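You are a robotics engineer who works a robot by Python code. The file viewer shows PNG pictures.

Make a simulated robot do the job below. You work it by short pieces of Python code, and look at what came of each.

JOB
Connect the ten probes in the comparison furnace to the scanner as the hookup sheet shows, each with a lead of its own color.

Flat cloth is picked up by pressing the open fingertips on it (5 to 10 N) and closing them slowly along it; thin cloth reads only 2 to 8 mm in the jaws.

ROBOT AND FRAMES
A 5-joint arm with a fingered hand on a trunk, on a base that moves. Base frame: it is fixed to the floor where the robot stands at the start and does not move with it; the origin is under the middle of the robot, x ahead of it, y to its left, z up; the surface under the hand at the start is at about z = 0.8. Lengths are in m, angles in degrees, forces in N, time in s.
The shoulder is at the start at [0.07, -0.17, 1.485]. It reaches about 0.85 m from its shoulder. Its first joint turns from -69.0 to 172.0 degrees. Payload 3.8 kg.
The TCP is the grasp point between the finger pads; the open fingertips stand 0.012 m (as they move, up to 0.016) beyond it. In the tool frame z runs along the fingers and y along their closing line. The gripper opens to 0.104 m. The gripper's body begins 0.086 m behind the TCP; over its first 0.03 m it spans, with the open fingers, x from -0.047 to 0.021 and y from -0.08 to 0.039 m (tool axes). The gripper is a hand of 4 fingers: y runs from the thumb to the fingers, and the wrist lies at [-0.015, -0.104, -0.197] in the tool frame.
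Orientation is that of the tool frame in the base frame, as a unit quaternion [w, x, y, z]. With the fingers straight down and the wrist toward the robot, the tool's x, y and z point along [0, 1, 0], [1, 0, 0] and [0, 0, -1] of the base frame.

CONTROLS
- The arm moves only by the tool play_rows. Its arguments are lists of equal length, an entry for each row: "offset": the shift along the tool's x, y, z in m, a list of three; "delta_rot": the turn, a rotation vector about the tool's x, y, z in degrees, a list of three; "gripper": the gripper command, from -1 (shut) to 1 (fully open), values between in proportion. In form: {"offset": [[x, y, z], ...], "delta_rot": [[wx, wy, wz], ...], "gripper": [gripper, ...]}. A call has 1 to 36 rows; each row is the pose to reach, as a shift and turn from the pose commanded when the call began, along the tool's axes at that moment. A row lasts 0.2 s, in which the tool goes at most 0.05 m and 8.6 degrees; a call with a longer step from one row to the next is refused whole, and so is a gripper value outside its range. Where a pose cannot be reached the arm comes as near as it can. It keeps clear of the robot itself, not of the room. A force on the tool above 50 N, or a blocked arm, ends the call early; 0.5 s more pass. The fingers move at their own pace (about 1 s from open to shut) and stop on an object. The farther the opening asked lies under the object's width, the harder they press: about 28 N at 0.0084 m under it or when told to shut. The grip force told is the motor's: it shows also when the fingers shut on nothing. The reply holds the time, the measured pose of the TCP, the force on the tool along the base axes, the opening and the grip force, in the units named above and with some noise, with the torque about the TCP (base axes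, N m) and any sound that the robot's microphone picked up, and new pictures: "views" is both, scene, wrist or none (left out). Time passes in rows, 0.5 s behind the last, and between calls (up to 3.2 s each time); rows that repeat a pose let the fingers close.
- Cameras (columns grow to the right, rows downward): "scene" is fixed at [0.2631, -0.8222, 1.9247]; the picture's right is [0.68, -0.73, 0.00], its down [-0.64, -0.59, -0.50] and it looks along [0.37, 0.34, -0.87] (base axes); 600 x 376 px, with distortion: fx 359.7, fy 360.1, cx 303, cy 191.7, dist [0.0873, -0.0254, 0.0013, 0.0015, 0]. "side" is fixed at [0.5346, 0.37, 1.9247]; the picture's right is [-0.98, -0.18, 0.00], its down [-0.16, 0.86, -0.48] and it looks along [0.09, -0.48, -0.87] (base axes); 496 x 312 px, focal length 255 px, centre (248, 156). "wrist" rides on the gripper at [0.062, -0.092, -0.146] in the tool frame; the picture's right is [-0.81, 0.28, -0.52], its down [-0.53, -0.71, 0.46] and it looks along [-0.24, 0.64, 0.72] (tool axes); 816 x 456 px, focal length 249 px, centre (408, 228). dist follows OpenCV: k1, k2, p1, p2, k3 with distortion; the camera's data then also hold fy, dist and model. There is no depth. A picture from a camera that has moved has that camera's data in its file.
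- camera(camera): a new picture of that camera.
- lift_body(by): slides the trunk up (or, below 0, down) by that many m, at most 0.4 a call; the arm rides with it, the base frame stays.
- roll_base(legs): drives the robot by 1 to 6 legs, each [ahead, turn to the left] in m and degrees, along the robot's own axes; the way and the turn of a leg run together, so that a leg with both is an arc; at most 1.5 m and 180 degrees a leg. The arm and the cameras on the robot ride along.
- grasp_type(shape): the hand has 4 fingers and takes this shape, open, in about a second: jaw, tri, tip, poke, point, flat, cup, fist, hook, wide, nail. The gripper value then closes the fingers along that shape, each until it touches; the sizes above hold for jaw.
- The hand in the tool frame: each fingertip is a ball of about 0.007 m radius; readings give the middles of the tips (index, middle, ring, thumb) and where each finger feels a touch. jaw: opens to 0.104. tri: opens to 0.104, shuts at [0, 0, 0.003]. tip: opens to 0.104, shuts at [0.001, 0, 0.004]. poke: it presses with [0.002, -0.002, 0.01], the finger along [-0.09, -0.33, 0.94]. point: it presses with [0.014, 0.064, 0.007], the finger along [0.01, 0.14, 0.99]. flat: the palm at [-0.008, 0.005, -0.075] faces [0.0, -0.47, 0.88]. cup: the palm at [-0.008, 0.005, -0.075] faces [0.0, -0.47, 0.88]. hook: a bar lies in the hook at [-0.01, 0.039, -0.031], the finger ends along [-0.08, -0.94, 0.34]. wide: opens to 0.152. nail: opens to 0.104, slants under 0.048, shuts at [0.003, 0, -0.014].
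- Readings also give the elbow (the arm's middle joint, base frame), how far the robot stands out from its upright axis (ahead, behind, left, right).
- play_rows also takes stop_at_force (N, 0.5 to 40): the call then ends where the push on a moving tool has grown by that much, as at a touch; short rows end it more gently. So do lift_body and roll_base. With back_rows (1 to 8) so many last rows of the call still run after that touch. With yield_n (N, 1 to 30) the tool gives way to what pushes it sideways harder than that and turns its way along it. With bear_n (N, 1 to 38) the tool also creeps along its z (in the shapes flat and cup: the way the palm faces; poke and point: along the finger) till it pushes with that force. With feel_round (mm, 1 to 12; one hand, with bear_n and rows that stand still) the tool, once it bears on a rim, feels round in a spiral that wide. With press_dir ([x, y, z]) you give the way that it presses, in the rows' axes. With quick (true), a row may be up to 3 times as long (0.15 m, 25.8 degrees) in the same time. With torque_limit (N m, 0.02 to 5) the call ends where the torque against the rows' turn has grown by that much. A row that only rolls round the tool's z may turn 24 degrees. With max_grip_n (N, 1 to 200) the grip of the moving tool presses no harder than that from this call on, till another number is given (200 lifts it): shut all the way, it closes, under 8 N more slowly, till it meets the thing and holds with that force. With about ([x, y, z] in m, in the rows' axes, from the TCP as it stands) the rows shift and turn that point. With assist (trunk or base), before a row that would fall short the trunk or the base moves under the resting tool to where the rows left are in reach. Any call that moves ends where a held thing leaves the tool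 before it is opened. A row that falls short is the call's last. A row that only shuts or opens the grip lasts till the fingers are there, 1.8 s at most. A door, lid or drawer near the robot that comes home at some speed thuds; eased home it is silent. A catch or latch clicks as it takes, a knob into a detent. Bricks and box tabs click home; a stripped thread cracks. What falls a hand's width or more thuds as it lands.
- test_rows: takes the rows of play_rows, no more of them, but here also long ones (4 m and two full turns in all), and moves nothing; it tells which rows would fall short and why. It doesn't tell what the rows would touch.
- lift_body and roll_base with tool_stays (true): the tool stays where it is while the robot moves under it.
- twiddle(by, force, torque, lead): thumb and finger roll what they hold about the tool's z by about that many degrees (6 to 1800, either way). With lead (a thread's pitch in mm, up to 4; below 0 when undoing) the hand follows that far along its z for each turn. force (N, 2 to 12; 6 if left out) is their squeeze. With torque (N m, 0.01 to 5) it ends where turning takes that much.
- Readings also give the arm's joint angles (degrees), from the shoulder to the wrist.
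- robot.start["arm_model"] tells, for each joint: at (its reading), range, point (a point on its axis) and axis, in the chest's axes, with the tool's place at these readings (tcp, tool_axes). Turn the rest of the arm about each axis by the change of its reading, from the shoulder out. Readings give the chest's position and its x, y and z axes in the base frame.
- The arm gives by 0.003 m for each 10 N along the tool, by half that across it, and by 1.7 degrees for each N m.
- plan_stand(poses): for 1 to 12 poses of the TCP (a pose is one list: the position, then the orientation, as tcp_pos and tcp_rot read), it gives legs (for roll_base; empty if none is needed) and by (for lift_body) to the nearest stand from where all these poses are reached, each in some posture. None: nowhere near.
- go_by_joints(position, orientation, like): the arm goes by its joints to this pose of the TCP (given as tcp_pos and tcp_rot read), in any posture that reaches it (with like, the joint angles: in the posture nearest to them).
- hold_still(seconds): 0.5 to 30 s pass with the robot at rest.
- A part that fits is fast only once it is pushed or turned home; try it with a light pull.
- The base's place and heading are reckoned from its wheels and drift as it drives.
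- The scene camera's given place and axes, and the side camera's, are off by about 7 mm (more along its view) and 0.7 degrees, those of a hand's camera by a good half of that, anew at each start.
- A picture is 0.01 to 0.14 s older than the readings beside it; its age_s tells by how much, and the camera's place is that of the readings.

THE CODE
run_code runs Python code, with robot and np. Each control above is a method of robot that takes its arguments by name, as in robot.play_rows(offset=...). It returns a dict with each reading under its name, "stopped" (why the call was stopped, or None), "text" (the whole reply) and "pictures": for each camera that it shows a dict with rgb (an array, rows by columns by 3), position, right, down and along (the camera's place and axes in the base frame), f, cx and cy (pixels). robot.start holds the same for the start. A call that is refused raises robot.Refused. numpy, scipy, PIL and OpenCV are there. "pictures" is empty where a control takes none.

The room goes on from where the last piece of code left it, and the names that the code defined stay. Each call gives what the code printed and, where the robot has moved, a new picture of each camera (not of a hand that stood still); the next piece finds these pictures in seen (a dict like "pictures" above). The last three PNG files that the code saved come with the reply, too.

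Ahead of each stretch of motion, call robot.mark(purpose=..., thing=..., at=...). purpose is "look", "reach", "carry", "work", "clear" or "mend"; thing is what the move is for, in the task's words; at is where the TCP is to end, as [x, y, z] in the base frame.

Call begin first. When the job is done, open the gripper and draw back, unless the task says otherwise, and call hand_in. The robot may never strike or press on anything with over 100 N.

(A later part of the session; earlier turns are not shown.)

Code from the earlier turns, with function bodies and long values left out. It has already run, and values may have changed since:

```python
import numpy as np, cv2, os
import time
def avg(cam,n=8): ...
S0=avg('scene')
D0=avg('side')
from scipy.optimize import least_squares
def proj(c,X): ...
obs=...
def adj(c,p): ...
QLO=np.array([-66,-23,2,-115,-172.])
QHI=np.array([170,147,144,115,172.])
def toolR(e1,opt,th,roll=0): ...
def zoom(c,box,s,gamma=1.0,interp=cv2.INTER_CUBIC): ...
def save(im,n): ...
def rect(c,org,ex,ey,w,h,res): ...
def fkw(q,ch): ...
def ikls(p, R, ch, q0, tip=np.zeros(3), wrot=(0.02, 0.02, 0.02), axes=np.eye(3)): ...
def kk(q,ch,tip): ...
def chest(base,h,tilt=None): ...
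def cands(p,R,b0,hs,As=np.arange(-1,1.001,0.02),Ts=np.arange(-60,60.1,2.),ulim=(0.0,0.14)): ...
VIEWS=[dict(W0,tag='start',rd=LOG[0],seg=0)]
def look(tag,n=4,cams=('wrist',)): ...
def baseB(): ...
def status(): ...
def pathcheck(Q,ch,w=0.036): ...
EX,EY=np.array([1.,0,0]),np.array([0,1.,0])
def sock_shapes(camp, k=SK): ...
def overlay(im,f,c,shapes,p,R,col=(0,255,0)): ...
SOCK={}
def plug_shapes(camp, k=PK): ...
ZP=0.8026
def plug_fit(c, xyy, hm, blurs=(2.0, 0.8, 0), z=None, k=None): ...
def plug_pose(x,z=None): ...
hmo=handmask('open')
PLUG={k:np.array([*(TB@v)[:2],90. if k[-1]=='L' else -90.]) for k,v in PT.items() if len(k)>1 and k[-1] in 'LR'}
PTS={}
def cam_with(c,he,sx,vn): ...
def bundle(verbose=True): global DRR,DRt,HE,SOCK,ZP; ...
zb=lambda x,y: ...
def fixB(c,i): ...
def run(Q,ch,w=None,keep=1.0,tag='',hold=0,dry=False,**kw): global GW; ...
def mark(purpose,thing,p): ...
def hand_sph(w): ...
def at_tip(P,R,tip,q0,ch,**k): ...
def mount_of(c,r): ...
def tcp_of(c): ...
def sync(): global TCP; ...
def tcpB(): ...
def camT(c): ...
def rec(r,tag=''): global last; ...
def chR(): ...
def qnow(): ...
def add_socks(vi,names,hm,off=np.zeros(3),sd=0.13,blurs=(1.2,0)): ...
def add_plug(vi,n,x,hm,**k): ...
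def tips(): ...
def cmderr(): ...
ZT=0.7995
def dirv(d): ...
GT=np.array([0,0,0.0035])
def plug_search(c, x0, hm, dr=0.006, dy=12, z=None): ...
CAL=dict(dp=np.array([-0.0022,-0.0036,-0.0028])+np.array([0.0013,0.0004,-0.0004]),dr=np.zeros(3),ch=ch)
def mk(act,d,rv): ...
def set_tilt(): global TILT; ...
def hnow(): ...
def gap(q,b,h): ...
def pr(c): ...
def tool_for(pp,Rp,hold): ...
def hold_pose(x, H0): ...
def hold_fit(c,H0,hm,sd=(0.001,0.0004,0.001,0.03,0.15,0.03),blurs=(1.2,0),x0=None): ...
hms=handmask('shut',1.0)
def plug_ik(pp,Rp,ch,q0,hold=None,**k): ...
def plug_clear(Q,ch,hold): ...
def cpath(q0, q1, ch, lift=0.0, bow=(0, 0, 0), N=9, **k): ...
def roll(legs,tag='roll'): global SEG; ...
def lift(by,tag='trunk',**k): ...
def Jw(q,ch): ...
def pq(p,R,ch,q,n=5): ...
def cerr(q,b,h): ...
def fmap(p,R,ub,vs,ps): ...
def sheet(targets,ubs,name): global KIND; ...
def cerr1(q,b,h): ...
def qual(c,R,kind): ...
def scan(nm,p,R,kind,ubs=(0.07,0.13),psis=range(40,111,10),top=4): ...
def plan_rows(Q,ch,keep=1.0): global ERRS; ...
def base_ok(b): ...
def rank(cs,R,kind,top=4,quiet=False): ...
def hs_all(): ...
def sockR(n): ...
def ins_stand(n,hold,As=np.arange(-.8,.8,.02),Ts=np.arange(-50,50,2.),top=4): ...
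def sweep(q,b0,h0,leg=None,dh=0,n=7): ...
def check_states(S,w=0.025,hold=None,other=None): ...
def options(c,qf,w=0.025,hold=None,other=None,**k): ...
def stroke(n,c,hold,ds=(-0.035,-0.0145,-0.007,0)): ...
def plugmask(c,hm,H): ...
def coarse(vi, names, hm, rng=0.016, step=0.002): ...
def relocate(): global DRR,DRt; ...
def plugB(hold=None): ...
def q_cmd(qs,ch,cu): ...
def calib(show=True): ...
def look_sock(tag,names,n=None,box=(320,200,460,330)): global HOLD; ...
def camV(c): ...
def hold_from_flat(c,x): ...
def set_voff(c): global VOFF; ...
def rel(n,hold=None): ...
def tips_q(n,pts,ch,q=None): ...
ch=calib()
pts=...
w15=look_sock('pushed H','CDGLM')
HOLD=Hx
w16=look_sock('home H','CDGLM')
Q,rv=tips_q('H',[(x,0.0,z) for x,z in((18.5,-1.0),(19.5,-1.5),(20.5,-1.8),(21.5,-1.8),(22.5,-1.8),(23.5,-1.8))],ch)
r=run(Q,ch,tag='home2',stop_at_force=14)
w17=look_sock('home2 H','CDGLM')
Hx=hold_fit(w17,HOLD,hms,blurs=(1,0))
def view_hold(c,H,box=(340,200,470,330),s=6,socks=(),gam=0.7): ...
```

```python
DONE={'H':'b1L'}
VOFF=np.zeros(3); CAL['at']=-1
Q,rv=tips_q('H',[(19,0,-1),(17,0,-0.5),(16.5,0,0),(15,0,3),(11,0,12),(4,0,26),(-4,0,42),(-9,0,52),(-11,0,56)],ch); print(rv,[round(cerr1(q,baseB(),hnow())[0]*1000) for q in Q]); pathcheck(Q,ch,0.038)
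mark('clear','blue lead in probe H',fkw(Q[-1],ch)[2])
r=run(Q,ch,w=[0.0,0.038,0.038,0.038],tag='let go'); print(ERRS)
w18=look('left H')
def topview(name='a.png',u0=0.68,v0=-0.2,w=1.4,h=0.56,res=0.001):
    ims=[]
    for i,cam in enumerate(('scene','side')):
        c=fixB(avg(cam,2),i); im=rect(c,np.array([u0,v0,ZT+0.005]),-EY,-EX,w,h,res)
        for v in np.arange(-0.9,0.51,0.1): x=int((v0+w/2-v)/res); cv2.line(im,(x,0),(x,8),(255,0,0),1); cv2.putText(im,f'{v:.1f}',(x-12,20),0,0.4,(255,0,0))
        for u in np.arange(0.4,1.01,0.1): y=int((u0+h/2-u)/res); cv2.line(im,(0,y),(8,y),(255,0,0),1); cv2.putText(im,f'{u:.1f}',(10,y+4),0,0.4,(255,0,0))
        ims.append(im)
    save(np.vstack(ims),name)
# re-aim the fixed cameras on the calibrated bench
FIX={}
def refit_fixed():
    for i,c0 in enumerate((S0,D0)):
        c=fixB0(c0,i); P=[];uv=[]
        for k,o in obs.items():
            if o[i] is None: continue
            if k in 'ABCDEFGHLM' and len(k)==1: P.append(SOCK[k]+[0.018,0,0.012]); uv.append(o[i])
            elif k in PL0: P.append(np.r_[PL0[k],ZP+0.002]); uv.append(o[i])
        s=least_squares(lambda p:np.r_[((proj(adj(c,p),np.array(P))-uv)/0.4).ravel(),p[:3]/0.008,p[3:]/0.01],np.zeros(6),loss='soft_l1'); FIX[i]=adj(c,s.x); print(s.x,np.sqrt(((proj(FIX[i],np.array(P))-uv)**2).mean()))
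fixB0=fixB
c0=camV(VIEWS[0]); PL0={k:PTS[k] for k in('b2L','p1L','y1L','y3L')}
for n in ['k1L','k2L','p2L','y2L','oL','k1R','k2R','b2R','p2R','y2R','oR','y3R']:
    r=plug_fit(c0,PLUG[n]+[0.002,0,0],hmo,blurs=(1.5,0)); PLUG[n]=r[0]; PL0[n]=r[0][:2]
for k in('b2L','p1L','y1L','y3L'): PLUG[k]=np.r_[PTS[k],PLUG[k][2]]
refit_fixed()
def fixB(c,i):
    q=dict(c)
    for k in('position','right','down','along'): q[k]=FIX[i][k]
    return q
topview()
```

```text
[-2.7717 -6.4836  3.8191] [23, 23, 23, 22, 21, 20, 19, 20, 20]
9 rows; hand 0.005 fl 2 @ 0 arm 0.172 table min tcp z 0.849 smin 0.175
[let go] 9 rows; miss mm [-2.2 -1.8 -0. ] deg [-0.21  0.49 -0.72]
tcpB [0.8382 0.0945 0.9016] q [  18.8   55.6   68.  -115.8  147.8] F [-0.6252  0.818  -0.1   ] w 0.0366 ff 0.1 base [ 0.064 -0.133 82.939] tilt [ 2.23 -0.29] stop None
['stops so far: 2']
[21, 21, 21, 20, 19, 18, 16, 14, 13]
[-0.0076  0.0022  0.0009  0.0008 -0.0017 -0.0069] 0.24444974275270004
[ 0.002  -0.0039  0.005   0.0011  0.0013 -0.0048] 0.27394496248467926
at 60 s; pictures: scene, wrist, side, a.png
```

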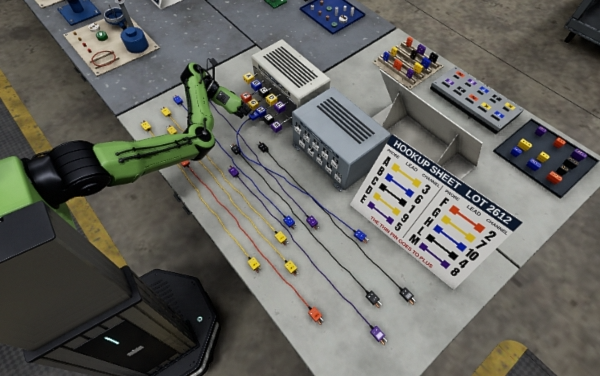

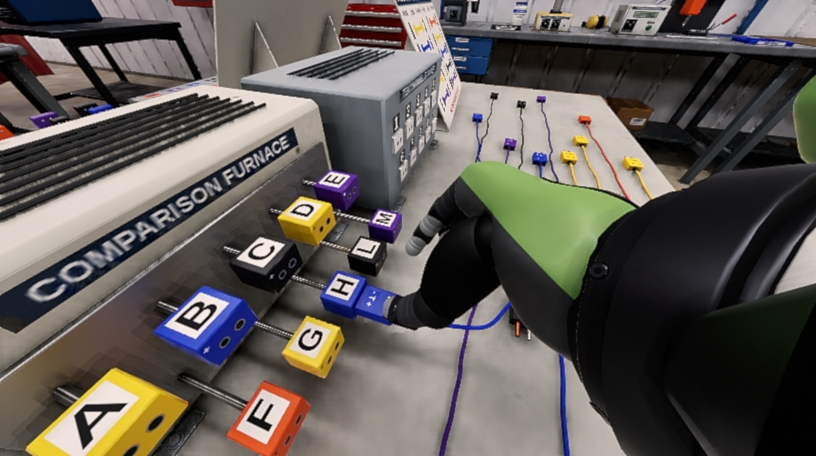

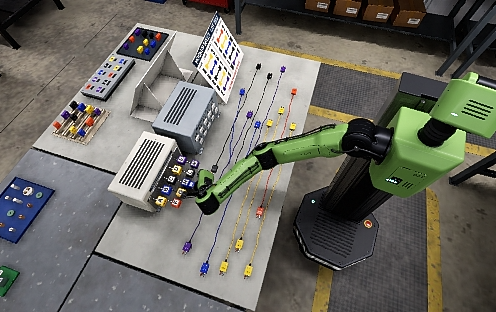

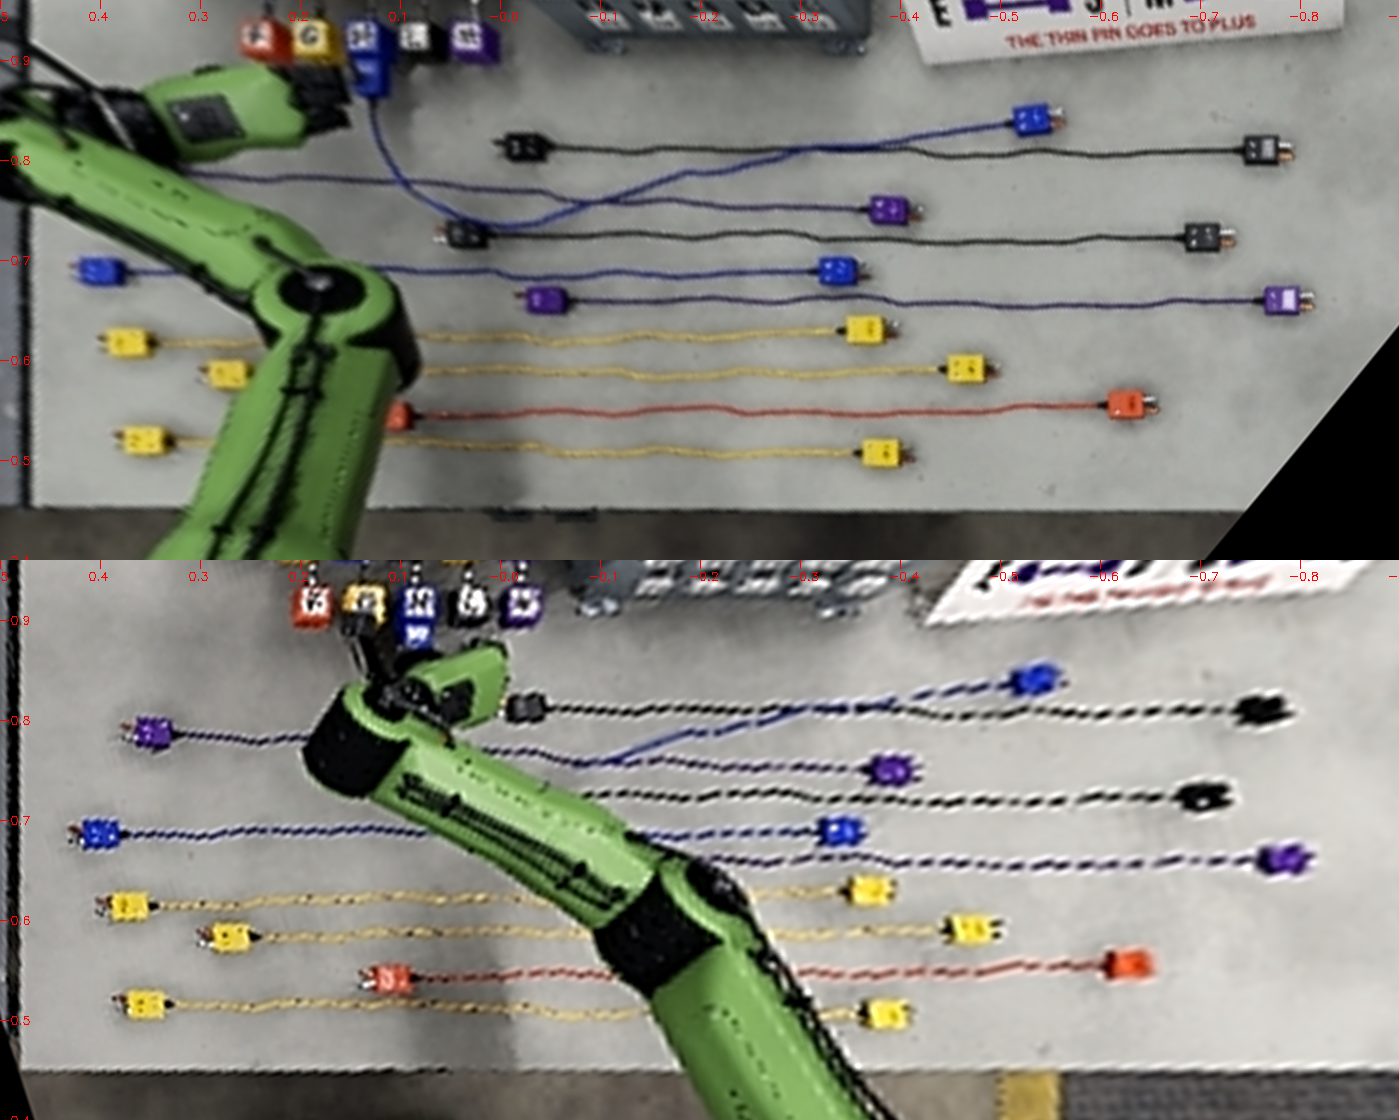

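```python
CLAMP=np.array([8.6,8.6,8.5,8.5,8.6])
ZG=0.8083   # height of the pinch point with the fingertips about 0.5 mm off the bench
def grasp_pose(x,opt,th,fwd=0.002):
    e1=dirv(x[2]); R=toolR(e1,opt,th); G=np.array([x[0],x[1],ZG])+e1*fwd; return G-R@GT,R
def nominal_hold(opt,th,fwd=0.002):
    p,R=grasp_pose([0,0,0],opt,th,fwd); pp,Rp=plug_pose([0,0,0]); return R.T@(pp-p),R.T@Rp
def rank(cs,R,kind,top=4,quiet=False,h0=None):
    h0=hnow() if h0 is None else h0; out=[]
    for c in cs:
        if not base_ok(c['b']) or qual(c,R,kind)>8: continue
        c['tot']=c['qc']+abs(c['a'])*2+abs(c['t'])/25+(0.8+3*abs(c['h']-h0) if abs(c['h']-h0)>0.002 else 0); out.append(c)
    out=sorted(out,key=lambda c:c['tot'])[:500]
    for c in out: c['gap'],c['nb']=cerr1(c['q'],c['b'],c['h']); c['tot']+=(max(c['gap']-0.016,0)/0.005)**2
    seen_={}
    for c in sorted(out,key=lambda c:c['tot']):
        if len(seen_)<top and round(c['h'],2) not in seen_:
            seen_[round(c['h'],2)]=c
            if not quiet: pr(c)
    return list(seen_.values())
def hs_from(h0): return [h0]+[h for h in np.arange(1.12,1.475,0.04) if abs(h-h0)>0.015]
def plan_pair(name,sock,ths,top=3,fwd=0.002,As=np.arange(-.8,.8,.025),Ts=np.arange(-60,60,2.5),show=4):
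    opt=name[-1]; res_=[]
    for th in ths:
        p,R=grasp_pose(PLUG[name],opt,th,fwd); pi,Ri=tool_for(SOCK[sock]-[0.004,0,0],sockR(sock),nominal_hold(opt,th,fwd))
        for c in rank(cands(p,R,baseB(),hs_all(),As=As,Ts=Ts,ulim=(0.04,0.15)),R,'pick',top,True):
            for d in rank(cands(pi,Ri,c['b'],hs_from(c['h']),As=As,Ts=Ts,ulim=(0.04,0.15)),Ri,'ins',2,True,c['h']):
                res_.append((c['tot']+d['tot']+np.abs(c['q']-d['q']).max()/60+np.abs(c['q']-qnow()).max()/60,th,c,d))
    res_.sort(key=lambda r:r[0])
    for t_,th,c,d in res_[:show]: print(f'total {t_:.1f} tilt {th}'); pr(c); pr(d)
    return res_
t=time.time(); PP=plan_pair('k1L','L',(20,27)); print(time.time()-t)
```

```text
total 12.5 tilt 27
a 0.350 t 0.0 h 1.235 b [ 0.107  0.215 82.939] q [157. 129.  48. -90. -59.] k [ 0.6 -1.7 -0.6] ax [ 0.8 -0.4  0.3] s 0.16 gap 18 qc 1.3 tot 2.3
a -0.350 t -5.4 h 1.235 b [ 0.048 -0.13  77.581] q [  26.   52.   53. -102.  143.] k [-1.1 -1.4  0.4] ax [0.9 0.1 0.4] s 0.17 gap 19 qc 2.2 tot 3.4
total 13.3 tilt 27
a 0.361 t 0.0 h 1.200 b [ 0.108  0.226 82.939] q [155. 127.  51. -95. -57.] k [ 0.5 -1.7 -0.5] ax [ 0.8 -0.4  0.4] s 0.17 gap 16 qc 1.2 tot 2.9
a -0.350 t -7.1 h 1.200 b [ 0.044 -0.118 75.843] q [  27.   53.   58. -107.  140.] k [-1.  -1.5  0.2] ax [0.9 0.1 0.5] s 0.18 gap 17 qc 2.8 tot 3.8
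total 13.7 tilt 27
a 0.350 t 0.0 h 1.235 b [ 0.107  0.215 82.939] q [157. 129.  48. -90. -59.] k [ 0.6 -1.7 -0.6] ax [ 0.8 -0.4  0.3] s 0.16 gap 18 qc 1.3 tot 2.3
a -0.335 t -7.5 h 1.200 b [ 0.044 -0.115 75.439] q [  27.   53.   58. -107.  140.] k [-1.  -1.5  0.2] ax [0.9 0.1 0.5] s 0.18 gap 17 qc 2.8 tot 4.7
total 14.1 tilt 27
a 0.361 t 0.0 h 1.200 b [ 0.108  0.226 82.939] q [155. 127.  51. -95. -57.] k [ 0.5 -1.7 -0.5] ax [ 0.8 -0.4  0.4] s 0.17 gap 16 qc 1.2 tot 2.9
a -0.363 t -5.0 h 1.240 b [ 0.048 -0.132 77.939] q [  26.   52.   52. -101.  144.] k [-1.1 -1.4  0.4] ax [0.9 0.1 0.4] s 0.17 gap 19 qc 2.2 tot 4.4
14.962433815002441
at 60 s; pictures: none, as the robot has not moved
```

```python
def rank(cs,R,kind,top=4,quiet=False,h0=None,q0=None):
    h0=hnow() if h0 is None else h0; q0=qnow() if q0 is None else q0; out=[]
    for c in cs:
        if c['q'][0]>100 or not base_ok(c['b']) or qual(c,R,kind)>8: continue
        c['tot']=c['qc']+abs(c['a'])*2+abs(c['t'])/25+(0.8+3*abs(c['h']-h0) if abs(c['h']-h0)>0.002 else 0)+np.abs(c['q']-q0).max()/60; out.append(c)
    out=sorted(out,key=lambda c:c['tot'])[:600]
    for c in out: c['gap'],c['nb']=cerr1(c['q'],c['b'],c['h']); c['tot']+=(max(c['gap']-0.017,0)/0.005)**2
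    seen_={}
    for c in sorted(out,key=lambda c:c['tot']):
        if len(seen_)<top and round(c['h'],2) not in seen_:
            seen_[round(c['h'],2)]=c
            if not quiet: pr(c)
    return list(seen_.values())
def plan_pair(name,sock,ths,top=3,fwd=0.002,As=np.arange(-.8,.8,.025),Ts=np.arange(-60,60,2.5),show=3):
    opt=name[-1]; res_=[]; q0=qnow()
    for th in ths:
        p,R=grasp_pose(PLUG[name],opt,th,fwd); pi,Ri=tool_for(SOCK[sock]-[0.004,0,0],sockR(sock),nominal_hold(opt,th,fwd))
        for c in rank(cands(p,R,baseB(),hs_all(),As=As,Ts=Ts,ulim=(0.04,0.15)),R,'pick',top,True,q0=q0):
            for d in rank(cands(pi,Ri,c['b'],hs_from(c['h']),As=As,Ts=Ts,ulim=(0.04,0.15)),Ri,'ins',2,True,c['h'],c['q']):
                res_.append((c['tot']+d['tot'],th,c,d))
    res_.sort(key=lambda r:r[0])
    for t_,th,c,d in res_[:show]: print(f'total {t_:.1f} tilt {th}'); pr(c); pr(d)
    return res_
PP=plan_pair('k1L','L',(20,27),top=4,show=5)
```

```text
total 13.5 tilt 20
a 0.208 t -30.0 h 1.320 b [ 0.141  0.058 52.939] q [-44.  70.  91. -22. 120.] k [ 1.3  1.2 -1.3] ax [-0.5  0.9 -0. ] s 0.14 gap 21 qc 2.5 tot 7.3
a -0.176 t 20.0 h 1.240 b [ 0.062 -0.098 72.939] q [  29.   49.   54. -106.  137.] k [-1.1 -1.4  0.3] ax [0.9 0.1 0.4] s 0.17 gap 20 qc 2.3 tot 6.2
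total 13.8 tilt 27
a 0.212 t -32.5 h 1.320 b [ 0.147  0.059 50.439] q [-40.  65.  88. -15. 117.] k [ 1.4  1.1 -1.2] ax [-0.4  0.9  0.2] s 0.16 gap 22 qc 2.5 tot 7.8
a -0.200 t 25.3 h 1.240 b [ 0.057 -0.117 75.726] q [  24.   51.   57. -104.  144.] k [-0.9 -1.4  0.4] ax [0.9 0.2 0.4] s 0.17 gap 20 qc 1.7 tot 6.0
total 14.0 tilt 20
a 0.208 t -30.0 h 1.320 b [ 0.141  0.058 52.939] q [-44.  70.  91. -22. 120.] k [ 1.3  1.2 -1.3] ax [-0.5  0.9 -0. ] s 0.14 gap 21 qc 2.5 tot 7.3
a -0.175 t 21.0 h 1.280 b [ 0.064 -0.098 73.962] q [  28.   48.   48. -100.  139.] k [-1.1 -1.3  0.5] ax [0.9 0.1 0.3] s 0.17 gap 22 qc 2.1 tot 6.7
total 14.6 tilt 27
a 0.212 t -32.5 h 1.320 b [ 0.147  0.059 50.439] q [-40.  65.  88. -15. 117.] k [ 1.4  1.1 -1.2] ax [-0.4  0.9  0.2] s 0.16 gap 22 qc 2.5 tot 7.8
a -0.200 t 26.6 h 1.280 b [ 0.059 -0.118 77.062] q [ 22.  49.  51. -98. 147.] k [-1.  -1.4  0.6] ax [0.9 0.2 0.4] s 0.17 gap 23 qc 1.8 tot 6.9
total 14.9 tilt 20
a 0.150 t -39.4 h 1.200 b [ 0.13  -0.001 43.568] q [-56. 115. 105. -31. 159.] k [ 0.3  0.6 -1.9] ax [ 0.7 -0.7  0.3] s 0.12 gap 13 qc 4.2 tot 8.4
a -0.126 t 30.0 h 1.240 b [ 0.066 -0.107 73.568] q [  29.   49.   54. -106.  137.] k [-1.  -1.4  0.3] ax [0.9 0.1 0.4] s 0.17 gap 20 qc 2.4 tot 6.5
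at 60 s; pictures: none, as the robot has not moved
```

```python
def qual(c,R,kind):
    ch=chest(c['b'],c['h']); q=c['q']
    k,ax,smin=kk(q,ch,R.T@np.array([0.03,0,0]) if kind=='ins' else np.zeros(3)); c['k']=k;c['ax']=ax;c['smin']=smin
    mg=np.minimum(q-QLO,QHI-q); mg[2]=min(mg[2],q[2]-15)
    cost=(np.maximum(12-mg,0)**2).sum()*0.05+max(0.08-smin,0)**2*1500
    if kind=='ins': wt=0.35*ax[0]**2+ax[1]**2+ax[2]**2; cost+=wt*(3*k[0]**2+0.5*k[1]**2+0.5*k[2]**2)
    else: cost+=0.15*k[0]**2+0.15*k[1]**2+0.5*k[2]**2
    E=fkw(q,ch)[0]; cost+=max((1.0 if E[0]>0.36 else 0.8)-E[2],0)**2*400
    c['qc']=cost; return cost
for th in (20,27):
    p,R=grasp_pose(PLUG['k1L'],'L',th)
    cs=[c for c in cands(p,R,baseB(),[hnow()],As=np.arange(-.5,.5,.025),Ts=np.arange(-60,40,2.5),ulim=(0.04,0.15)) if c['q'][0]<100 and qual(c,R,'pick')<6]
    for c in cs: c['gap'],c['nb']=cerr1(c['q'],c['b'],c['h'])
    print(th,len(cs))
    for c in sorted(cs,key=lambda c:c['b'][2])[::3]: pr(c)
```

```text
20 5
a 0.100 t -29.0 h 1.235 b [ 0.1   -0.041 53.941] q [-57. 102.  98. -29. 156.] k [-0.8 -1.3  3.2] ax [-0.6  0.8 -0.2] s 0.12 gap 17 qc 5.7 tot 0.0
a 0.050 t -25.1 h 1.235 b [ 0.081 -0.086 57.874] q [-60. 107.  94. -28. 164.] k [ 0.5  0.5 -2.2] ax [ 0.7 -0.6  0.3] s 0.12 gap 21 qc 5.6 tot 0.0
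27 0
at 60 s; pictures: none, as the robot has not moved
```

```python
def plan_pair(name,sock,ths,top=3,fwd=0.002,As=np.arange(-.8,.8,.02),Ts=np.arange(-60,60,2.),show=3,hs=None,same=False):
    opt=name[-1]; res_=[]; q0=qnow()
    for th in ths:
        p,R=grasp_pose(PLUG[name],opt,th,fwd); pi,Ri=tool_for(SOCK[sock]-[0.004,0,0],sockR(sock),nominal_hold(opt,th,fwd))
        for c in rank(cands(p,R,baseB(),hs_all() if hs is None else hs,As=As,Ts=Ts,ulim=(0.04,0.15)),R,'pick',top,True,q0=q0):
            for d in rank(cands(pi,Ri,c['b'],[c['h']] if same else hs_from(c['h']),As=As,Ts=Ts,ulim=(0.04,0.15)),Ri,'ins',2,True,c['h'],c['q']):
                res_.append((c['tot']+d['tot'],th,c,d))
    res_.sort(key=lambda r:r[0])
    for t_,th,c,d in res_[:show]: print(f'total {t_:.1f} tilt {th}'); pr(c); pr(d)
    return res_
PP=plan_pair('k1L','L',(18,23,28),top=5,show=5,hs=np.arange(1.26,1.35,0.02),same=True)
```

```text
total 12.2 tilt 28
a 0.120 t -26.5 h 1.280 b [ 0.105 -0.021 56.431] q [-42.  75.  90. -20. 131.] k [ 1.7  1.9 -1.9] ax [-0.6  0.8 -0. ] s 0.15 gap 20 qc 2.7 tot 6.8
a -0.120 t 22.0 h 1.280 b [ 0.06  -0.131 78.431] q [ 22.  50.  50. -98. 148.] k [-1.  -1.4  0.6] ax [0.9 0.2 0.4] s 0.17 gap 22 qc 1.9 tot 5.4
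total 12.8 tilt 23
a 0.180 t -29.7 h 1.300 b [ 0.131  0.032 53.254] q [-44.  73.  92. -22. 125.] k [ 1.5  1.6 -1.6] ax [-0.6  0.8 -0.1] s 0.14 gap 19 qc 2.0 tot 6.3
a -0.160 t 23.2 h 1.300 b [ 0.063 -0.111 76.453] q [ 25.  48.  45. -95. 144.] k [-1.1 -1.3  0.6] ax [0.9 0.1 0.4] s 0.16 gap 24 qc 2.2 tot 6.5
total 12.9 tilt 28
a 0.180 t -31.1 h 1.300 b [ 0.132  0.031 51.846] q [-40.  69.  90. -17. 122.] k [ 1.5  1.4 -1.5] ax [-0.5  0.9  0.1] s 0.16 gap 20 qc 1.7 tot 6.3
a -0.180 t 27.6 h 1.300 b [ 0.059 -0.131 79.491] q [ 22.  49.  46. -94. 150.] k [-1.  -1.3  0.7] ax [0.9 0.2 0.4] s 0.16 gap 23 qc 2.1 tot 6.6
total 13.5 tilt 18
a 0.220 t -30.6 h 1.320 b [ 0.147  0.068 52.317] q [-45.  71.  92. -24. 120.] k [ 1.3  1.3 -1.3] ax [-0.5  0.8 -0.1] s 0.13 gap 20 qc 1.3 tot 5.9
a -0.177 t 22.0 h 1.320 b [ 0.068 -0.089 74.317] q [ 28.  46.  40. -93. 139.] k [-1.3 -1.3  0.7] ax [0.9 0.  0.3] s 0.16 gap 25 qc 2.6 tot 7.5
total 13.5 tilt 18
a 0.220 t -32.4 h 1.300 b [ 0.15   0.067 50.519] q [-47.  76.  96. -26. 124.] k [ 1.5  1.8 -1.9] ax [-0.6  0.8 -0.2] s 0.13 gap 17 qc 2.7 tot 6.9
a -0.180 t 23.3 h 1.300 b [ 0.066 -0.091 73.77 ] q [ 28.  47.  43. -97. 138.] k [-1.2 -1.3  0.6] ax [0.9 0.  0.3] s 0.16 gap 24 qc 2.3 tot 6.6
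at 60 s; pictures: none, as the robot has not moved
```

```python
ZG=0.8075
def hover_q(name,th,c,dz=0.055,fwd=0.002,ch=None,back=0.0):
    p,R=grasp_pose(PLUG[name],name[-1],th,fwd); ch=ch or chest(c['b'],c['h']); q=c['q']
    for s in(0,0.5,1): q,e,rv=ikls(p+s*np.array([-back,0,dz]),R,ch,q,wrot=(0.02,0.02,0.02))
    return q,rv
_,TH,cP,cI=PP[0]
for dz,back in((0.04,0),(0.055,0),(0.055,0.015),(0.055,-0.015)):
    qh,rv=hover_q('k1L',TH,cP,dz,back=back); print(dz,back,qh.round(),rv.round(1),cerr1(qh,cP['b'],cP['h'])[0])
qh,rv=hover_q('k1L',TH,cP,0.05); options(cP,qh,w=0.036)
```

```text
0.04 0 [-51.  89. 105. -48. 148.] [ -9.5  -6.3 -10.5] 0.012671668056187153
0.055 0 [-50.  90. 108. -56. 148.] [-11.   -9.9 -13.6] 0.009626480868825268
0.055 0.015 [-51.  90. 111. -60. 149.] [-11.7  -9.9 -14.1] 0.007122591863405922
0.055 -0.015 [-50.  90. 105. -52. 148.] [-10.1  -9.7 -12.7] 0.012228832472315123
arm: gear 0.047 fl bench 0.000 arm 0.16 ->[0.7  0.18 0.81] | roll: gear 0.031 fl bench 0.000 arm 0.20 ->[ 0.81 -0.03  0.81] | lift: gear 0.031 fl bench 0.000 arm 0.20 ->[ 0.81 -0.03  0.86]
arm: gear 0.047 fl bench 0.000 arm 0.16 ->[0.7  0.18 0.81] | lift: gear 0.140 fl bench 0.000 arm 0.20 ->[0.7  0.18 0.86] | roll: gear 0.037 fl bench 0.046 arm 0.25 ->[ 0.81 -0.03  0.86]
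roll: gear -0.006 scanner bench 0.087 arm 0.13 ->[ 0.9  -0.16  0.9 ] | arm: gear -0.004 scanner bench 0.000 arm 0.13 ->[ 0.81 -0.03  0.81] | lift: gear 0.031 fl bench 0.000 arm 0.20 ->[ 0.81 -0.03  0.86]
roll: gear -0.006 scanner bench 0.087 arm 0.13 ->[ 0.9  -0.16  0.9 ] | lift: gear -0.008 scanner bench 0.087 arm 0.13 ->[ 0.9  -0.16  0.94] | arm: gear -0.006 scanner bench 0.046 arm 0.15 ->[ 0.81 -0.03  0.86]
lift: gear 0.047 fl bench 0.087 arm 0.17 ->[0.84 0.1  0.94] | arm: gear 0.073 fu bench 0.046 arm 0.20 ->[0.7  0.18 0.86] | roll: gear 0.037 fl bench 0.046 arm 0.25 ->[ 0.81 -0.03  0.86]
lift: gear 0.047 fl bench 0.087 arm 0.17 ->[0.84 0.1  0.94] | roll: gear -0.008 scanner bench 0.132 arm 0.15 ->[ 0.9  -0.16  0.94] | arm: gear -0.006 scanner bench 0.046 arm 0.15 ->[ 0.81 -0.03  0.86]
at 60 s; pictures: none, as the robot has not moved
```

```python
import inspect, types
fn=[k for k,v in globals().items() if isinstance(v,types.FunctionType)]
print(len(fn))
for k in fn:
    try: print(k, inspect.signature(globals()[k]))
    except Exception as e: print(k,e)
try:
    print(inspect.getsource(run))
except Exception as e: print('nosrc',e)
print(status())
```

```text
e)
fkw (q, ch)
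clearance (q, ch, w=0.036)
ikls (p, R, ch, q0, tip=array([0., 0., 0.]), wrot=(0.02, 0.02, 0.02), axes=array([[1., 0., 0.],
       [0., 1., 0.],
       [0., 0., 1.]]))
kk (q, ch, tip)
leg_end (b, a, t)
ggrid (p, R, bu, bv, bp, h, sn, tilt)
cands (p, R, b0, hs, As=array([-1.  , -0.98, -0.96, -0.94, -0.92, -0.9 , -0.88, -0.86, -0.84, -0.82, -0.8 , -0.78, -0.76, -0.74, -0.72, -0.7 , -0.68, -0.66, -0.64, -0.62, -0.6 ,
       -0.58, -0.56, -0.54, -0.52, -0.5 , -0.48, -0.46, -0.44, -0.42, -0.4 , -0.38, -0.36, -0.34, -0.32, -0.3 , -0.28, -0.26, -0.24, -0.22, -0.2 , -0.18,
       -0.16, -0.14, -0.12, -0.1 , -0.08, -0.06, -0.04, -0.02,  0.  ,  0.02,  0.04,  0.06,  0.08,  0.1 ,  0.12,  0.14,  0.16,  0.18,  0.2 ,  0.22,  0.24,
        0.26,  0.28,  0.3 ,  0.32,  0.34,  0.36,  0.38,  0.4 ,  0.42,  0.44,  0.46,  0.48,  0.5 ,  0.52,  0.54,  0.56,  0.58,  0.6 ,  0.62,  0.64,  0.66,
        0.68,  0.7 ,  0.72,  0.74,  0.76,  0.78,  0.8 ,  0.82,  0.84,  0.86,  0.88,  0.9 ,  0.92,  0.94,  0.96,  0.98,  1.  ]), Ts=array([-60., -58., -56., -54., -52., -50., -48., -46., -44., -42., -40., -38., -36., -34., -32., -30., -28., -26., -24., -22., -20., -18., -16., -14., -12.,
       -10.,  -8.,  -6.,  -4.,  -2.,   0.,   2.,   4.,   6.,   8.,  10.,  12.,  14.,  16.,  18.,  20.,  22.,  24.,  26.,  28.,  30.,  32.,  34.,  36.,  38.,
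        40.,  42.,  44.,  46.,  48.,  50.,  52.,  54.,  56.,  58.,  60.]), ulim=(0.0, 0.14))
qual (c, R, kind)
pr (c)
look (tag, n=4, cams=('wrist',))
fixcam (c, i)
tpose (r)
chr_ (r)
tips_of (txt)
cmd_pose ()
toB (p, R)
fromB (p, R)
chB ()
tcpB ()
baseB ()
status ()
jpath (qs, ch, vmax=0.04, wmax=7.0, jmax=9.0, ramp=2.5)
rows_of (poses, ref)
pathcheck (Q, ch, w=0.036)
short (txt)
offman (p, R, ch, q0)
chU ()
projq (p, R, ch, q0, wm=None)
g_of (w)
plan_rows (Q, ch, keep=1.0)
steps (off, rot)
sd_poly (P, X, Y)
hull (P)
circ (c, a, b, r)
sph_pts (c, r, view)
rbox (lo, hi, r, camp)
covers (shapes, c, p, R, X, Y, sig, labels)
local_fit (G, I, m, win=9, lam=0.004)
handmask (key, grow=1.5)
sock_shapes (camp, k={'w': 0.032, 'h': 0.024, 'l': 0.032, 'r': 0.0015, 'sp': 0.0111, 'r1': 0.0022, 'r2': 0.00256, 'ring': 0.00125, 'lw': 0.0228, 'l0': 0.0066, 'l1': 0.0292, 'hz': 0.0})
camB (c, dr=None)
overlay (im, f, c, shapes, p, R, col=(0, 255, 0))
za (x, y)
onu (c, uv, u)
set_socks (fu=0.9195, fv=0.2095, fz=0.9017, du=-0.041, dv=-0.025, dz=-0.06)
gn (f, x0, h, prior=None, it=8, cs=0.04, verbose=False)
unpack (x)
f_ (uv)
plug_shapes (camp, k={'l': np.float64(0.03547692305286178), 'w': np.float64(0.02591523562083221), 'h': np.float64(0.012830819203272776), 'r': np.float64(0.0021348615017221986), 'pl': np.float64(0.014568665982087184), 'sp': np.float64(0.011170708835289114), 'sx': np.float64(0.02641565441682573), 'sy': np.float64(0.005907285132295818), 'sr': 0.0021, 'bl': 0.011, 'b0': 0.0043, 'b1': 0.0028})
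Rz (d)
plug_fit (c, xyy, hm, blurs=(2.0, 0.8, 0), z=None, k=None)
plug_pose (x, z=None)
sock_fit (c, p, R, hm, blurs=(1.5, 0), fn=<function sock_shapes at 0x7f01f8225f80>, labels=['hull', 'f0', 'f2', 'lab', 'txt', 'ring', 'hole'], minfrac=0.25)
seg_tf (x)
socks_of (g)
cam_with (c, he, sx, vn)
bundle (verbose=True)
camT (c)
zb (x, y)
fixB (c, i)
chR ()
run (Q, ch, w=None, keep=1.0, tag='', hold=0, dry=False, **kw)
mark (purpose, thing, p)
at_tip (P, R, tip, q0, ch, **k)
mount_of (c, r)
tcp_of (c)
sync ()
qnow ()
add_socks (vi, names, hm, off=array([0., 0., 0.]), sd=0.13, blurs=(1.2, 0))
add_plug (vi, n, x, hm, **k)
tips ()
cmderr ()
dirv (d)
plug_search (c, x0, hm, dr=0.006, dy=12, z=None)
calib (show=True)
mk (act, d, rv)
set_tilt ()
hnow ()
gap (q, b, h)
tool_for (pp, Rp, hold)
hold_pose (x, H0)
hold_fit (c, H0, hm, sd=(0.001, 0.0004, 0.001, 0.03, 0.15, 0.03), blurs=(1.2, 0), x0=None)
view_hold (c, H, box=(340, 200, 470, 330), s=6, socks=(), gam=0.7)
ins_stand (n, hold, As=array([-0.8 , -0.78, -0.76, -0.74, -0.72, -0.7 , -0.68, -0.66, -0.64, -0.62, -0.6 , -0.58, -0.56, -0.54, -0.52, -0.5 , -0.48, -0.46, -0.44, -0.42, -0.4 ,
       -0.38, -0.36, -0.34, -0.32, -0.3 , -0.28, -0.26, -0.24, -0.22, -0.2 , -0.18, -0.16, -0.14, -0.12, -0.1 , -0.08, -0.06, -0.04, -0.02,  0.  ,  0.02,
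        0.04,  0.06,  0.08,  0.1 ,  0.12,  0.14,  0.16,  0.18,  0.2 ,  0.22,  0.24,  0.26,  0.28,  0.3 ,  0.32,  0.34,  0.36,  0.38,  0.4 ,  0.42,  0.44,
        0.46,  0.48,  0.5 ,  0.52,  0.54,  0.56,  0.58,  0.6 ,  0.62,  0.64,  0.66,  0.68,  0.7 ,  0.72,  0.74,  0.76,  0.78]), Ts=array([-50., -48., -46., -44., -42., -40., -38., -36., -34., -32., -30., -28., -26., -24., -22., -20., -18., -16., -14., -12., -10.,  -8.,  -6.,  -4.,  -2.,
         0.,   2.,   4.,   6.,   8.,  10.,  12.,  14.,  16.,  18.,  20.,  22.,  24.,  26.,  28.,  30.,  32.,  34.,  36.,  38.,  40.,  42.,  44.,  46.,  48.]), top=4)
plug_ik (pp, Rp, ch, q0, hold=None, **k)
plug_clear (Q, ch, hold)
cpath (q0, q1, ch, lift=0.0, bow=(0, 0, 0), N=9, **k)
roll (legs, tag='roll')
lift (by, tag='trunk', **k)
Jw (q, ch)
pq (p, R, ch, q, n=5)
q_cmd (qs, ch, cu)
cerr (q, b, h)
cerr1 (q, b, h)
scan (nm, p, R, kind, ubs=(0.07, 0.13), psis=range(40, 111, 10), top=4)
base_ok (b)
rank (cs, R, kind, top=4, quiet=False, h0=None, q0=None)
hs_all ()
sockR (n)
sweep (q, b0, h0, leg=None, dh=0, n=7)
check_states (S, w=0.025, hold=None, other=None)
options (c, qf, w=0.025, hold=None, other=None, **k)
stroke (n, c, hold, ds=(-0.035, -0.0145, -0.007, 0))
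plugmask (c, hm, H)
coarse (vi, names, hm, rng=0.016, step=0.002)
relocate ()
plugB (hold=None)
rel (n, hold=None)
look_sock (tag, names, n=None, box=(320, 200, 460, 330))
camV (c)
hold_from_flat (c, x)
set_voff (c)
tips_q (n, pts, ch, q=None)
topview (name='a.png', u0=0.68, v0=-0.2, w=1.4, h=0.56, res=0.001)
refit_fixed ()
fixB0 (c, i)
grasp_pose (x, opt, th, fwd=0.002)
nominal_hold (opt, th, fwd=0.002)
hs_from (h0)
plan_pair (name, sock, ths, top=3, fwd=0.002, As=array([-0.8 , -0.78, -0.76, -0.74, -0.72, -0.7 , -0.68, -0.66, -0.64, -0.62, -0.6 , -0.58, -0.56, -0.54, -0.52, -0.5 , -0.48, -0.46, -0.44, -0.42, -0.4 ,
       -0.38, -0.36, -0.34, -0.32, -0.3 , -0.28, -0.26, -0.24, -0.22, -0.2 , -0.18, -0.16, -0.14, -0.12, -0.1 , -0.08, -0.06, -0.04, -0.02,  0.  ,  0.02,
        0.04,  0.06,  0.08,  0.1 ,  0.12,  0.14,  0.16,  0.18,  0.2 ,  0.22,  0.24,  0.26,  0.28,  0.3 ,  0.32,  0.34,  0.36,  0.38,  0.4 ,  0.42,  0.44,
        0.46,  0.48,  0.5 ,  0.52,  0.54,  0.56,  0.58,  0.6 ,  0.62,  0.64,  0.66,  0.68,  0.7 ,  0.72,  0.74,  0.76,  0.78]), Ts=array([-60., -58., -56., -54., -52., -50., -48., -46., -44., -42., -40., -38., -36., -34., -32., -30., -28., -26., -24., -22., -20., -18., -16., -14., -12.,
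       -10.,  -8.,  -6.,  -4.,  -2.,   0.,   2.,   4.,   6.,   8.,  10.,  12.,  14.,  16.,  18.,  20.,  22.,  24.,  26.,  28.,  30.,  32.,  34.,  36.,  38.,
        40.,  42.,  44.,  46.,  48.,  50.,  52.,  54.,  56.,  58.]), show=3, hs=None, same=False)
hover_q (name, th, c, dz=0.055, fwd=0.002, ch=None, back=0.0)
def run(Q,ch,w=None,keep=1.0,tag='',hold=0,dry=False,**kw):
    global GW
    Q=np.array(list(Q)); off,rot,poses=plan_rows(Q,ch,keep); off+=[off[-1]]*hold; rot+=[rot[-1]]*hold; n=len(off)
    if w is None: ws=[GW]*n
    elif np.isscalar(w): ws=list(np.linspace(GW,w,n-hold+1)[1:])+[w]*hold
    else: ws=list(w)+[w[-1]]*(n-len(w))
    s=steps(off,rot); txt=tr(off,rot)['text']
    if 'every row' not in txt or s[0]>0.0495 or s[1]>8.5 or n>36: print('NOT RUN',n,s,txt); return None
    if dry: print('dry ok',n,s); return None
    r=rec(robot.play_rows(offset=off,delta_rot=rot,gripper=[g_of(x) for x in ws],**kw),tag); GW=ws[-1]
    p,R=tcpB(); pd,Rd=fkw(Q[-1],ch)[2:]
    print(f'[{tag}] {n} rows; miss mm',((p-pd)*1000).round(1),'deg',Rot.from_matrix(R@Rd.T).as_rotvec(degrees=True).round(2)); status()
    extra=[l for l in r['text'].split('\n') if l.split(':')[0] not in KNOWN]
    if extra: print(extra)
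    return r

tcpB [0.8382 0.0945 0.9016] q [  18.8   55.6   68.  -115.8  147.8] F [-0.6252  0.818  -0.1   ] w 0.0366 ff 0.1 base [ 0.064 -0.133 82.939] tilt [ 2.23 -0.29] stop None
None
at 60 s; pictures: none, as the robot has not moved
```

```python
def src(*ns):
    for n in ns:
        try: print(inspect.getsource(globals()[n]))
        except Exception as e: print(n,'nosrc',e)
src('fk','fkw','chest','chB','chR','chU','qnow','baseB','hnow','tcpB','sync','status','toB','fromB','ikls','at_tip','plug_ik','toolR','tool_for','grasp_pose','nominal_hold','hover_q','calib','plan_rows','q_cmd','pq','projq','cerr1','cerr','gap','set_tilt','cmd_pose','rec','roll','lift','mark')
```

```text
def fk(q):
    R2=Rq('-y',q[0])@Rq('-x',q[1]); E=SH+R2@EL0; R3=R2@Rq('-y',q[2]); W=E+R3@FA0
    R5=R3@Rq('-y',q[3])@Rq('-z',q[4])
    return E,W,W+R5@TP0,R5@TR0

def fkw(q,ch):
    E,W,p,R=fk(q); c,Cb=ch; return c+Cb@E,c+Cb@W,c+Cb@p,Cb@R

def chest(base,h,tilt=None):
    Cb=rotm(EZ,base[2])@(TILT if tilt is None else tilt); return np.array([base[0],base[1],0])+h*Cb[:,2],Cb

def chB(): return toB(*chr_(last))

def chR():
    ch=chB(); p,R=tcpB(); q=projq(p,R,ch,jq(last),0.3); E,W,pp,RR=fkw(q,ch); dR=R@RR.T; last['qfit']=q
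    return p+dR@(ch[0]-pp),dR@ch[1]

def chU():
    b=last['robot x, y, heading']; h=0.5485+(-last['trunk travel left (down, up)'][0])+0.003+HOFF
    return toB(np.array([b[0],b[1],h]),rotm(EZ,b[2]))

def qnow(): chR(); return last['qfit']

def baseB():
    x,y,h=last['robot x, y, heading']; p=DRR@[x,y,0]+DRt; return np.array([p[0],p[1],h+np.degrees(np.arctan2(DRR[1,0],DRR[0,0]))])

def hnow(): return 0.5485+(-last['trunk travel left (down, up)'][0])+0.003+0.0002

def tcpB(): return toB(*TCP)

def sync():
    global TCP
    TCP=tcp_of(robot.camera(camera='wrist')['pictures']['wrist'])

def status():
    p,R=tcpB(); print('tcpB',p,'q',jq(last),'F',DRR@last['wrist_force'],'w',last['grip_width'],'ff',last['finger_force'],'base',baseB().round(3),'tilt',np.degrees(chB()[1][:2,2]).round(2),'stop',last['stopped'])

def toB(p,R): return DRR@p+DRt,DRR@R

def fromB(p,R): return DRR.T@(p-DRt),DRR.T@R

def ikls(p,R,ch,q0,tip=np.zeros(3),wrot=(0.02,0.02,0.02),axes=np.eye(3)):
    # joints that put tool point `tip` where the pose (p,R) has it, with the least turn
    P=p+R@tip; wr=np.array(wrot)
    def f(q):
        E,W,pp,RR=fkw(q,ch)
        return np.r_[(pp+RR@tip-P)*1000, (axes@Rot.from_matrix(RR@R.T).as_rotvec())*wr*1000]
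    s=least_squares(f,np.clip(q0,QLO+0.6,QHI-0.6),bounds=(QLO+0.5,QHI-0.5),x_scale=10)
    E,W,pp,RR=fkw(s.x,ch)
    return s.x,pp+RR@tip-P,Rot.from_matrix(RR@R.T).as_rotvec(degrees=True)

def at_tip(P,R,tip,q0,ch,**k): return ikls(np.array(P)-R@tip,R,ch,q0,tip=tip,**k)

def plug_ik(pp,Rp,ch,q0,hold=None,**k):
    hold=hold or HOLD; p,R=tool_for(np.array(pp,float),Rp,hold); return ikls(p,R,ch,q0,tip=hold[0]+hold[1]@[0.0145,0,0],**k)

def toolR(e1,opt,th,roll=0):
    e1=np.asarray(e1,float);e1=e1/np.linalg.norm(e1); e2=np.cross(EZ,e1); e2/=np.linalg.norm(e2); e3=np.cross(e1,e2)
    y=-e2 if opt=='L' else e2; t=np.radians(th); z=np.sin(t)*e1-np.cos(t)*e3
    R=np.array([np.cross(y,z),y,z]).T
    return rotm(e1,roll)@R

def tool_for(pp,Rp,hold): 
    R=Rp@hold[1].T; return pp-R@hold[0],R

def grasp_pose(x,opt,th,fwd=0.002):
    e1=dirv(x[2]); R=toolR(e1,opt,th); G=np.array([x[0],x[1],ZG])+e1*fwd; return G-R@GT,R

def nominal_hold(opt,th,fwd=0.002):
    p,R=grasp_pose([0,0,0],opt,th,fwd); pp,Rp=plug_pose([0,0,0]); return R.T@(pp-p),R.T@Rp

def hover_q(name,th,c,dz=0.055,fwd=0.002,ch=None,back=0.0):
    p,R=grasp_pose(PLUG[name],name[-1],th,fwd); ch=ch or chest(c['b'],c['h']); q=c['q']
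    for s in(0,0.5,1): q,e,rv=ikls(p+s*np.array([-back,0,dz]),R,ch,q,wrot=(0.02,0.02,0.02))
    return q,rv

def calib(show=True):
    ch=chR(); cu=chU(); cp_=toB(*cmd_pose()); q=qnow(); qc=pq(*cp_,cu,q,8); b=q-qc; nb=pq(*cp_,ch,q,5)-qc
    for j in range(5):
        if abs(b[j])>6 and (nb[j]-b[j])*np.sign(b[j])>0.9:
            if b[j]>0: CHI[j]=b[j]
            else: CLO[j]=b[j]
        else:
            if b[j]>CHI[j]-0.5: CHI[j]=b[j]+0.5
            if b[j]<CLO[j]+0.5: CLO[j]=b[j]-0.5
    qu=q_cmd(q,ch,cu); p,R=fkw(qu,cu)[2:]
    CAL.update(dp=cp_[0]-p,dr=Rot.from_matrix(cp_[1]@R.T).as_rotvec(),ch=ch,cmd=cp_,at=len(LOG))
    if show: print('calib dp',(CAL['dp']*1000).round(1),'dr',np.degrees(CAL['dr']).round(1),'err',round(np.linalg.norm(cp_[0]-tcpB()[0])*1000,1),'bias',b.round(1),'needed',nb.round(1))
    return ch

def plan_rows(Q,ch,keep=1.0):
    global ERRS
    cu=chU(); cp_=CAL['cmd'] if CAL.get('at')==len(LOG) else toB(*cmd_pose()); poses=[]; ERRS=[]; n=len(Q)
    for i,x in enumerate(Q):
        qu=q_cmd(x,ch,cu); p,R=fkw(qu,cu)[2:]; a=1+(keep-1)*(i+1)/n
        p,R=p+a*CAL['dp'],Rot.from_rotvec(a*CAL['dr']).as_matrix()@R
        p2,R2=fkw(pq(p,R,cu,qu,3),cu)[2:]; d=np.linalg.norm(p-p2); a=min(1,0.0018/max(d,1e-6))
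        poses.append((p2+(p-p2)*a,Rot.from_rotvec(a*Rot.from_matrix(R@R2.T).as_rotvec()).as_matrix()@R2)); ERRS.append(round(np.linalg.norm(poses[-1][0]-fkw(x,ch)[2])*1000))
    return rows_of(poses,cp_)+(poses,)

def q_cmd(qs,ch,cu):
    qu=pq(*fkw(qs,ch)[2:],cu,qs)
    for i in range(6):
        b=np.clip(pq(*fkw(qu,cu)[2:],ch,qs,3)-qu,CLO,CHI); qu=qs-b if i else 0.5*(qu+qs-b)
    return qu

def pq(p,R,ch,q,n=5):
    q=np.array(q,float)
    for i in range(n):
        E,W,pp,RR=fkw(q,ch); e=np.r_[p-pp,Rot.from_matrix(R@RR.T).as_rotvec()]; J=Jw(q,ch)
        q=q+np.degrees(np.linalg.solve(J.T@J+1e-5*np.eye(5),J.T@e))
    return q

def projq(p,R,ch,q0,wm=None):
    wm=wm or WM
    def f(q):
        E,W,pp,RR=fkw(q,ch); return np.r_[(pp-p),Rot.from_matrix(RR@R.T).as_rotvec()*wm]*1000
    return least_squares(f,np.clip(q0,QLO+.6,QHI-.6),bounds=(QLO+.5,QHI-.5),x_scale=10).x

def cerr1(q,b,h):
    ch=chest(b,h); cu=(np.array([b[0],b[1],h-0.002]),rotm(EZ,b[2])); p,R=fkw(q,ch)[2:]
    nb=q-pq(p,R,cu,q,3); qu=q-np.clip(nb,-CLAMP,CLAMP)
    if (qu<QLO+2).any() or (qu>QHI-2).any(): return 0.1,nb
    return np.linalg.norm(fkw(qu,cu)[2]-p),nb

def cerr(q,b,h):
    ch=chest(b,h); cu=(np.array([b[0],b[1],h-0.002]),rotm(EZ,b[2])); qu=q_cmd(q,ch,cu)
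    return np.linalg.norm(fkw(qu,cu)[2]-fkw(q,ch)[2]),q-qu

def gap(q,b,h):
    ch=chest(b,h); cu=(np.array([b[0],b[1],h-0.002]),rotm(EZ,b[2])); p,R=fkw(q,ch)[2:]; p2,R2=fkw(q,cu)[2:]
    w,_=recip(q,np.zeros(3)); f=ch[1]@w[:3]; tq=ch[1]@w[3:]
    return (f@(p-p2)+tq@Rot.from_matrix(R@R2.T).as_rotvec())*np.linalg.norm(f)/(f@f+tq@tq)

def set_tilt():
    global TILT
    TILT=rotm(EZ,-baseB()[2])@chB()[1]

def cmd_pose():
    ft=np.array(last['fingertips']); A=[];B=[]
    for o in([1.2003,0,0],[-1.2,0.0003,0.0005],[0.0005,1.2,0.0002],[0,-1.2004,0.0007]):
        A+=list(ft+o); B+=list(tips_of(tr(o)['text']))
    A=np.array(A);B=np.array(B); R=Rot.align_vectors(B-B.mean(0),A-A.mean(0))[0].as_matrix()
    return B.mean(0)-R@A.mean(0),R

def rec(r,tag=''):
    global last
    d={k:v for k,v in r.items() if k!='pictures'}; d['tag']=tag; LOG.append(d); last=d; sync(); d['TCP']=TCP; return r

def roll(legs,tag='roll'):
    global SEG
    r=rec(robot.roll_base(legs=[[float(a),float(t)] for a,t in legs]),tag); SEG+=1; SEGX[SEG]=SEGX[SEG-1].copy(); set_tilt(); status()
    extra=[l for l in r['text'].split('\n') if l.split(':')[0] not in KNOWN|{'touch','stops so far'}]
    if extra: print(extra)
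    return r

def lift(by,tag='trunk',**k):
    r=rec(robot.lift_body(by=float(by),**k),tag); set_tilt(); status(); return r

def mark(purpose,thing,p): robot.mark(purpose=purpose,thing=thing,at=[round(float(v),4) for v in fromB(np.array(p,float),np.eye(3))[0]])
at 60 s; pictures: none, as the robot has not moved
```

```python
topview()
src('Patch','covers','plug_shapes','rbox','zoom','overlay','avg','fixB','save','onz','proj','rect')
```

```text
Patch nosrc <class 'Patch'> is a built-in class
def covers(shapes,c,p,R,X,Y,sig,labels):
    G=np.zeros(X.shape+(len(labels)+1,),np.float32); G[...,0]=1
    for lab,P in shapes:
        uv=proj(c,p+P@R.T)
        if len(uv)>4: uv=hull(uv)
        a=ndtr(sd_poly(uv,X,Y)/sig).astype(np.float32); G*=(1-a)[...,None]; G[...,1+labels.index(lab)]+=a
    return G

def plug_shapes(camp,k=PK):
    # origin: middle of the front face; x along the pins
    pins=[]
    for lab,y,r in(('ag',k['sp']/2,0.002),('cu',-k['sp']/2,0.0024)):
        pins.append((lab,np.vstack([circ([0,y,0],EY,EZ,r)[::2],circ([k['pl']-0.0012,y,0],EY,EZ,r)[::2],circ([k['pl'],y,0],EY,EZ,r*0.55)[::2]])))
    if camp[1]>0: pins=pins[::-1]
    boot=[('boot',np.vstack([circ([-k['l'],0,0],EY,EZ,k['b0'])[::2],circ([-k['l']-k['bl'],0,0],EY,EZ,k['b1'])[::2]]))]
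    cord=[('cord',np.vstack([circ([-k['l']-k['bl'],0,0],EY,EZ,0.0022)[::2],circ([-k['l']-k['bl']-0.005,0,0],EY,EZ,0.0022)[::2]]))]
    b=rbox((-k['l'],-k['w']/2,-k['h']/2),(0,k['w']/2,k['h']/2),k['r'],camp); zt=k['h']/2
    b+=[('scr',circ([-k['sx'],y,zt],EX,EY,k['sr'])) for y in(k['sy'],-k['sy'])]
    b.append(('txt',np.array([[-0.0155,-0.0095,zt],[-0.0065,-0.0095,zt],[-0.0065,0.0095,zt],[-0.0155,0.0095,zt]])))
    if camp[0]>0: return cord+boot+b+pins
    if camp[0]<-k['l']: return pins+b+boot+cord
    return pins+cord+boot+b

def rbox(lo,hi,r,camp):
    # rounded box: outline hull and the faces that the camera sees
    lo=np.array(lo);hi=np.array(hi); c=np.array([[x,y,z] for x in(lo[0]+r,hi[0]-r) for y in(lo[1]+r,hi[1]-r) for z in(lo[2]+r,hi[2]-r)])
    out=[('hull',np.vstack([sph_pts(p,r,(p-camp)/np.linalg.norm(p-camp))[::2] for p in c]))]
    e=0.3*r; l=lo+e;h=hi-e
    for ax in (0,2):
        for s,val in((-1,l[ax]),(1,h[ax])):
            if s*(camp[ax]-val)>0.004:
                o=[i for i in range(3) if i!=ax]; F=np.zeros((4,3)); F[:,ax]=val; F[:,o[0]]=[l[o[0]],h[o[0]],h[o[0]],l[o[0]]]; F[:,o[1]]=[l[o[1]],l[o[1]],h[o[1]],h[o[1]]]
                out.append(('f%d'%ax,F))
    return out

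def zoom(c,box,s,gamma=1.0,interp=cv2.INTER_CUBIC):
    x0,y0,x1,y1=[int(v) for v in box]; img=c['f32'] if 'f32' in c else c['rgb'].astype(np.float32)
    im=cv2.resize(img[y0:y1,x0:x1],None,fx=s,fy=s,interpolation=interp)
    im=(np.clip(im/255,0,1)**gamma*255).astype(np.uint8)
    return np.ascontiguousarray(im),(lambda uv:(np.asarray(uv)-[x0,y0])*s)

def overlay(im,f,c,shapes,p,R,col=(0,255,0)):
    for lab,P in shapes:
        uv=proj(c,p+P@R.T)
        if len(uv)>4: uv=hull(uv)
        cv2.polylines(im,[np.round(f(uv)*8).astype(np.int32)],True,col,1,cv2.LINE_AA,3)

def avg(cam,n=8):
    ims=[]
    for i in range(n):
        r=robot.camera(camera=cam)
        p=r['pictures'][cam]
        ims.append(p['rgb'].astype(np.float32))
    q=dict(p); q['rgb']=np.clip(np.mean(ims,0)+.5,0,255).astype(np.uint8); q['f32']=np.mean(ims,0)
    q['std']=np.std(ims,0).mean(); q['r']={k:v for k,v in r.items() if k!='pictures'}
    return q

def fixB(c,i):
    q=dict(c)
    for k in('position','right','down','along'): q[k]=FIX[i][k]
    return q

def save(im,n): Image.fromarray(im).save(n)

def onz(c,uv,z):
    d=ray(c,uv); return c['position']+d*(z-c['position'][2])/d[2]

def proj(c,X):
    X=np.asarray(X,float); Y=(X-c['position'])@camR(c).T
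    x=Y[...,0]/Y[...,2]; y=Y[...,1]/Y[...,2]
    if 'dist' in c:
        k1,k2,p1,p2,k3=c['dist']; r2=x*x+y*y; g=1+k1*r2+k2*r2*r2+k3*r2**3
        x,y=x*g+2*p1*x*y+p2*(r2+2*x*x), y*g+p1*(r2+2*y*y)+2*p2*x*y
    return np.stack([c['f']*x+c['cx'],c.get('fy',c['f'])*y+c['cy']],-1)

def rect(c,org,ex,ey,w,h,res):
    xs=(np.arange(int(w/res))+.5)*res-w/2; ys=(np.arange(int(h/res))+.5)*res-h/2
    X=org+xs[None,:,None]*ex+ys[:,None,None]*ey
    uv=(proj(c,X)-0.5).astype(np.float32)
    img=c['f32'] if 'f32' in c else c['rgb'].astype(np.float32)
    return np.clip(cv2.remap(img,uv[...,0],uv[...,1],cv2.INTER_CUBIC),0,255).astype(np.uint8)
at 60 s; pictures: a.png
```

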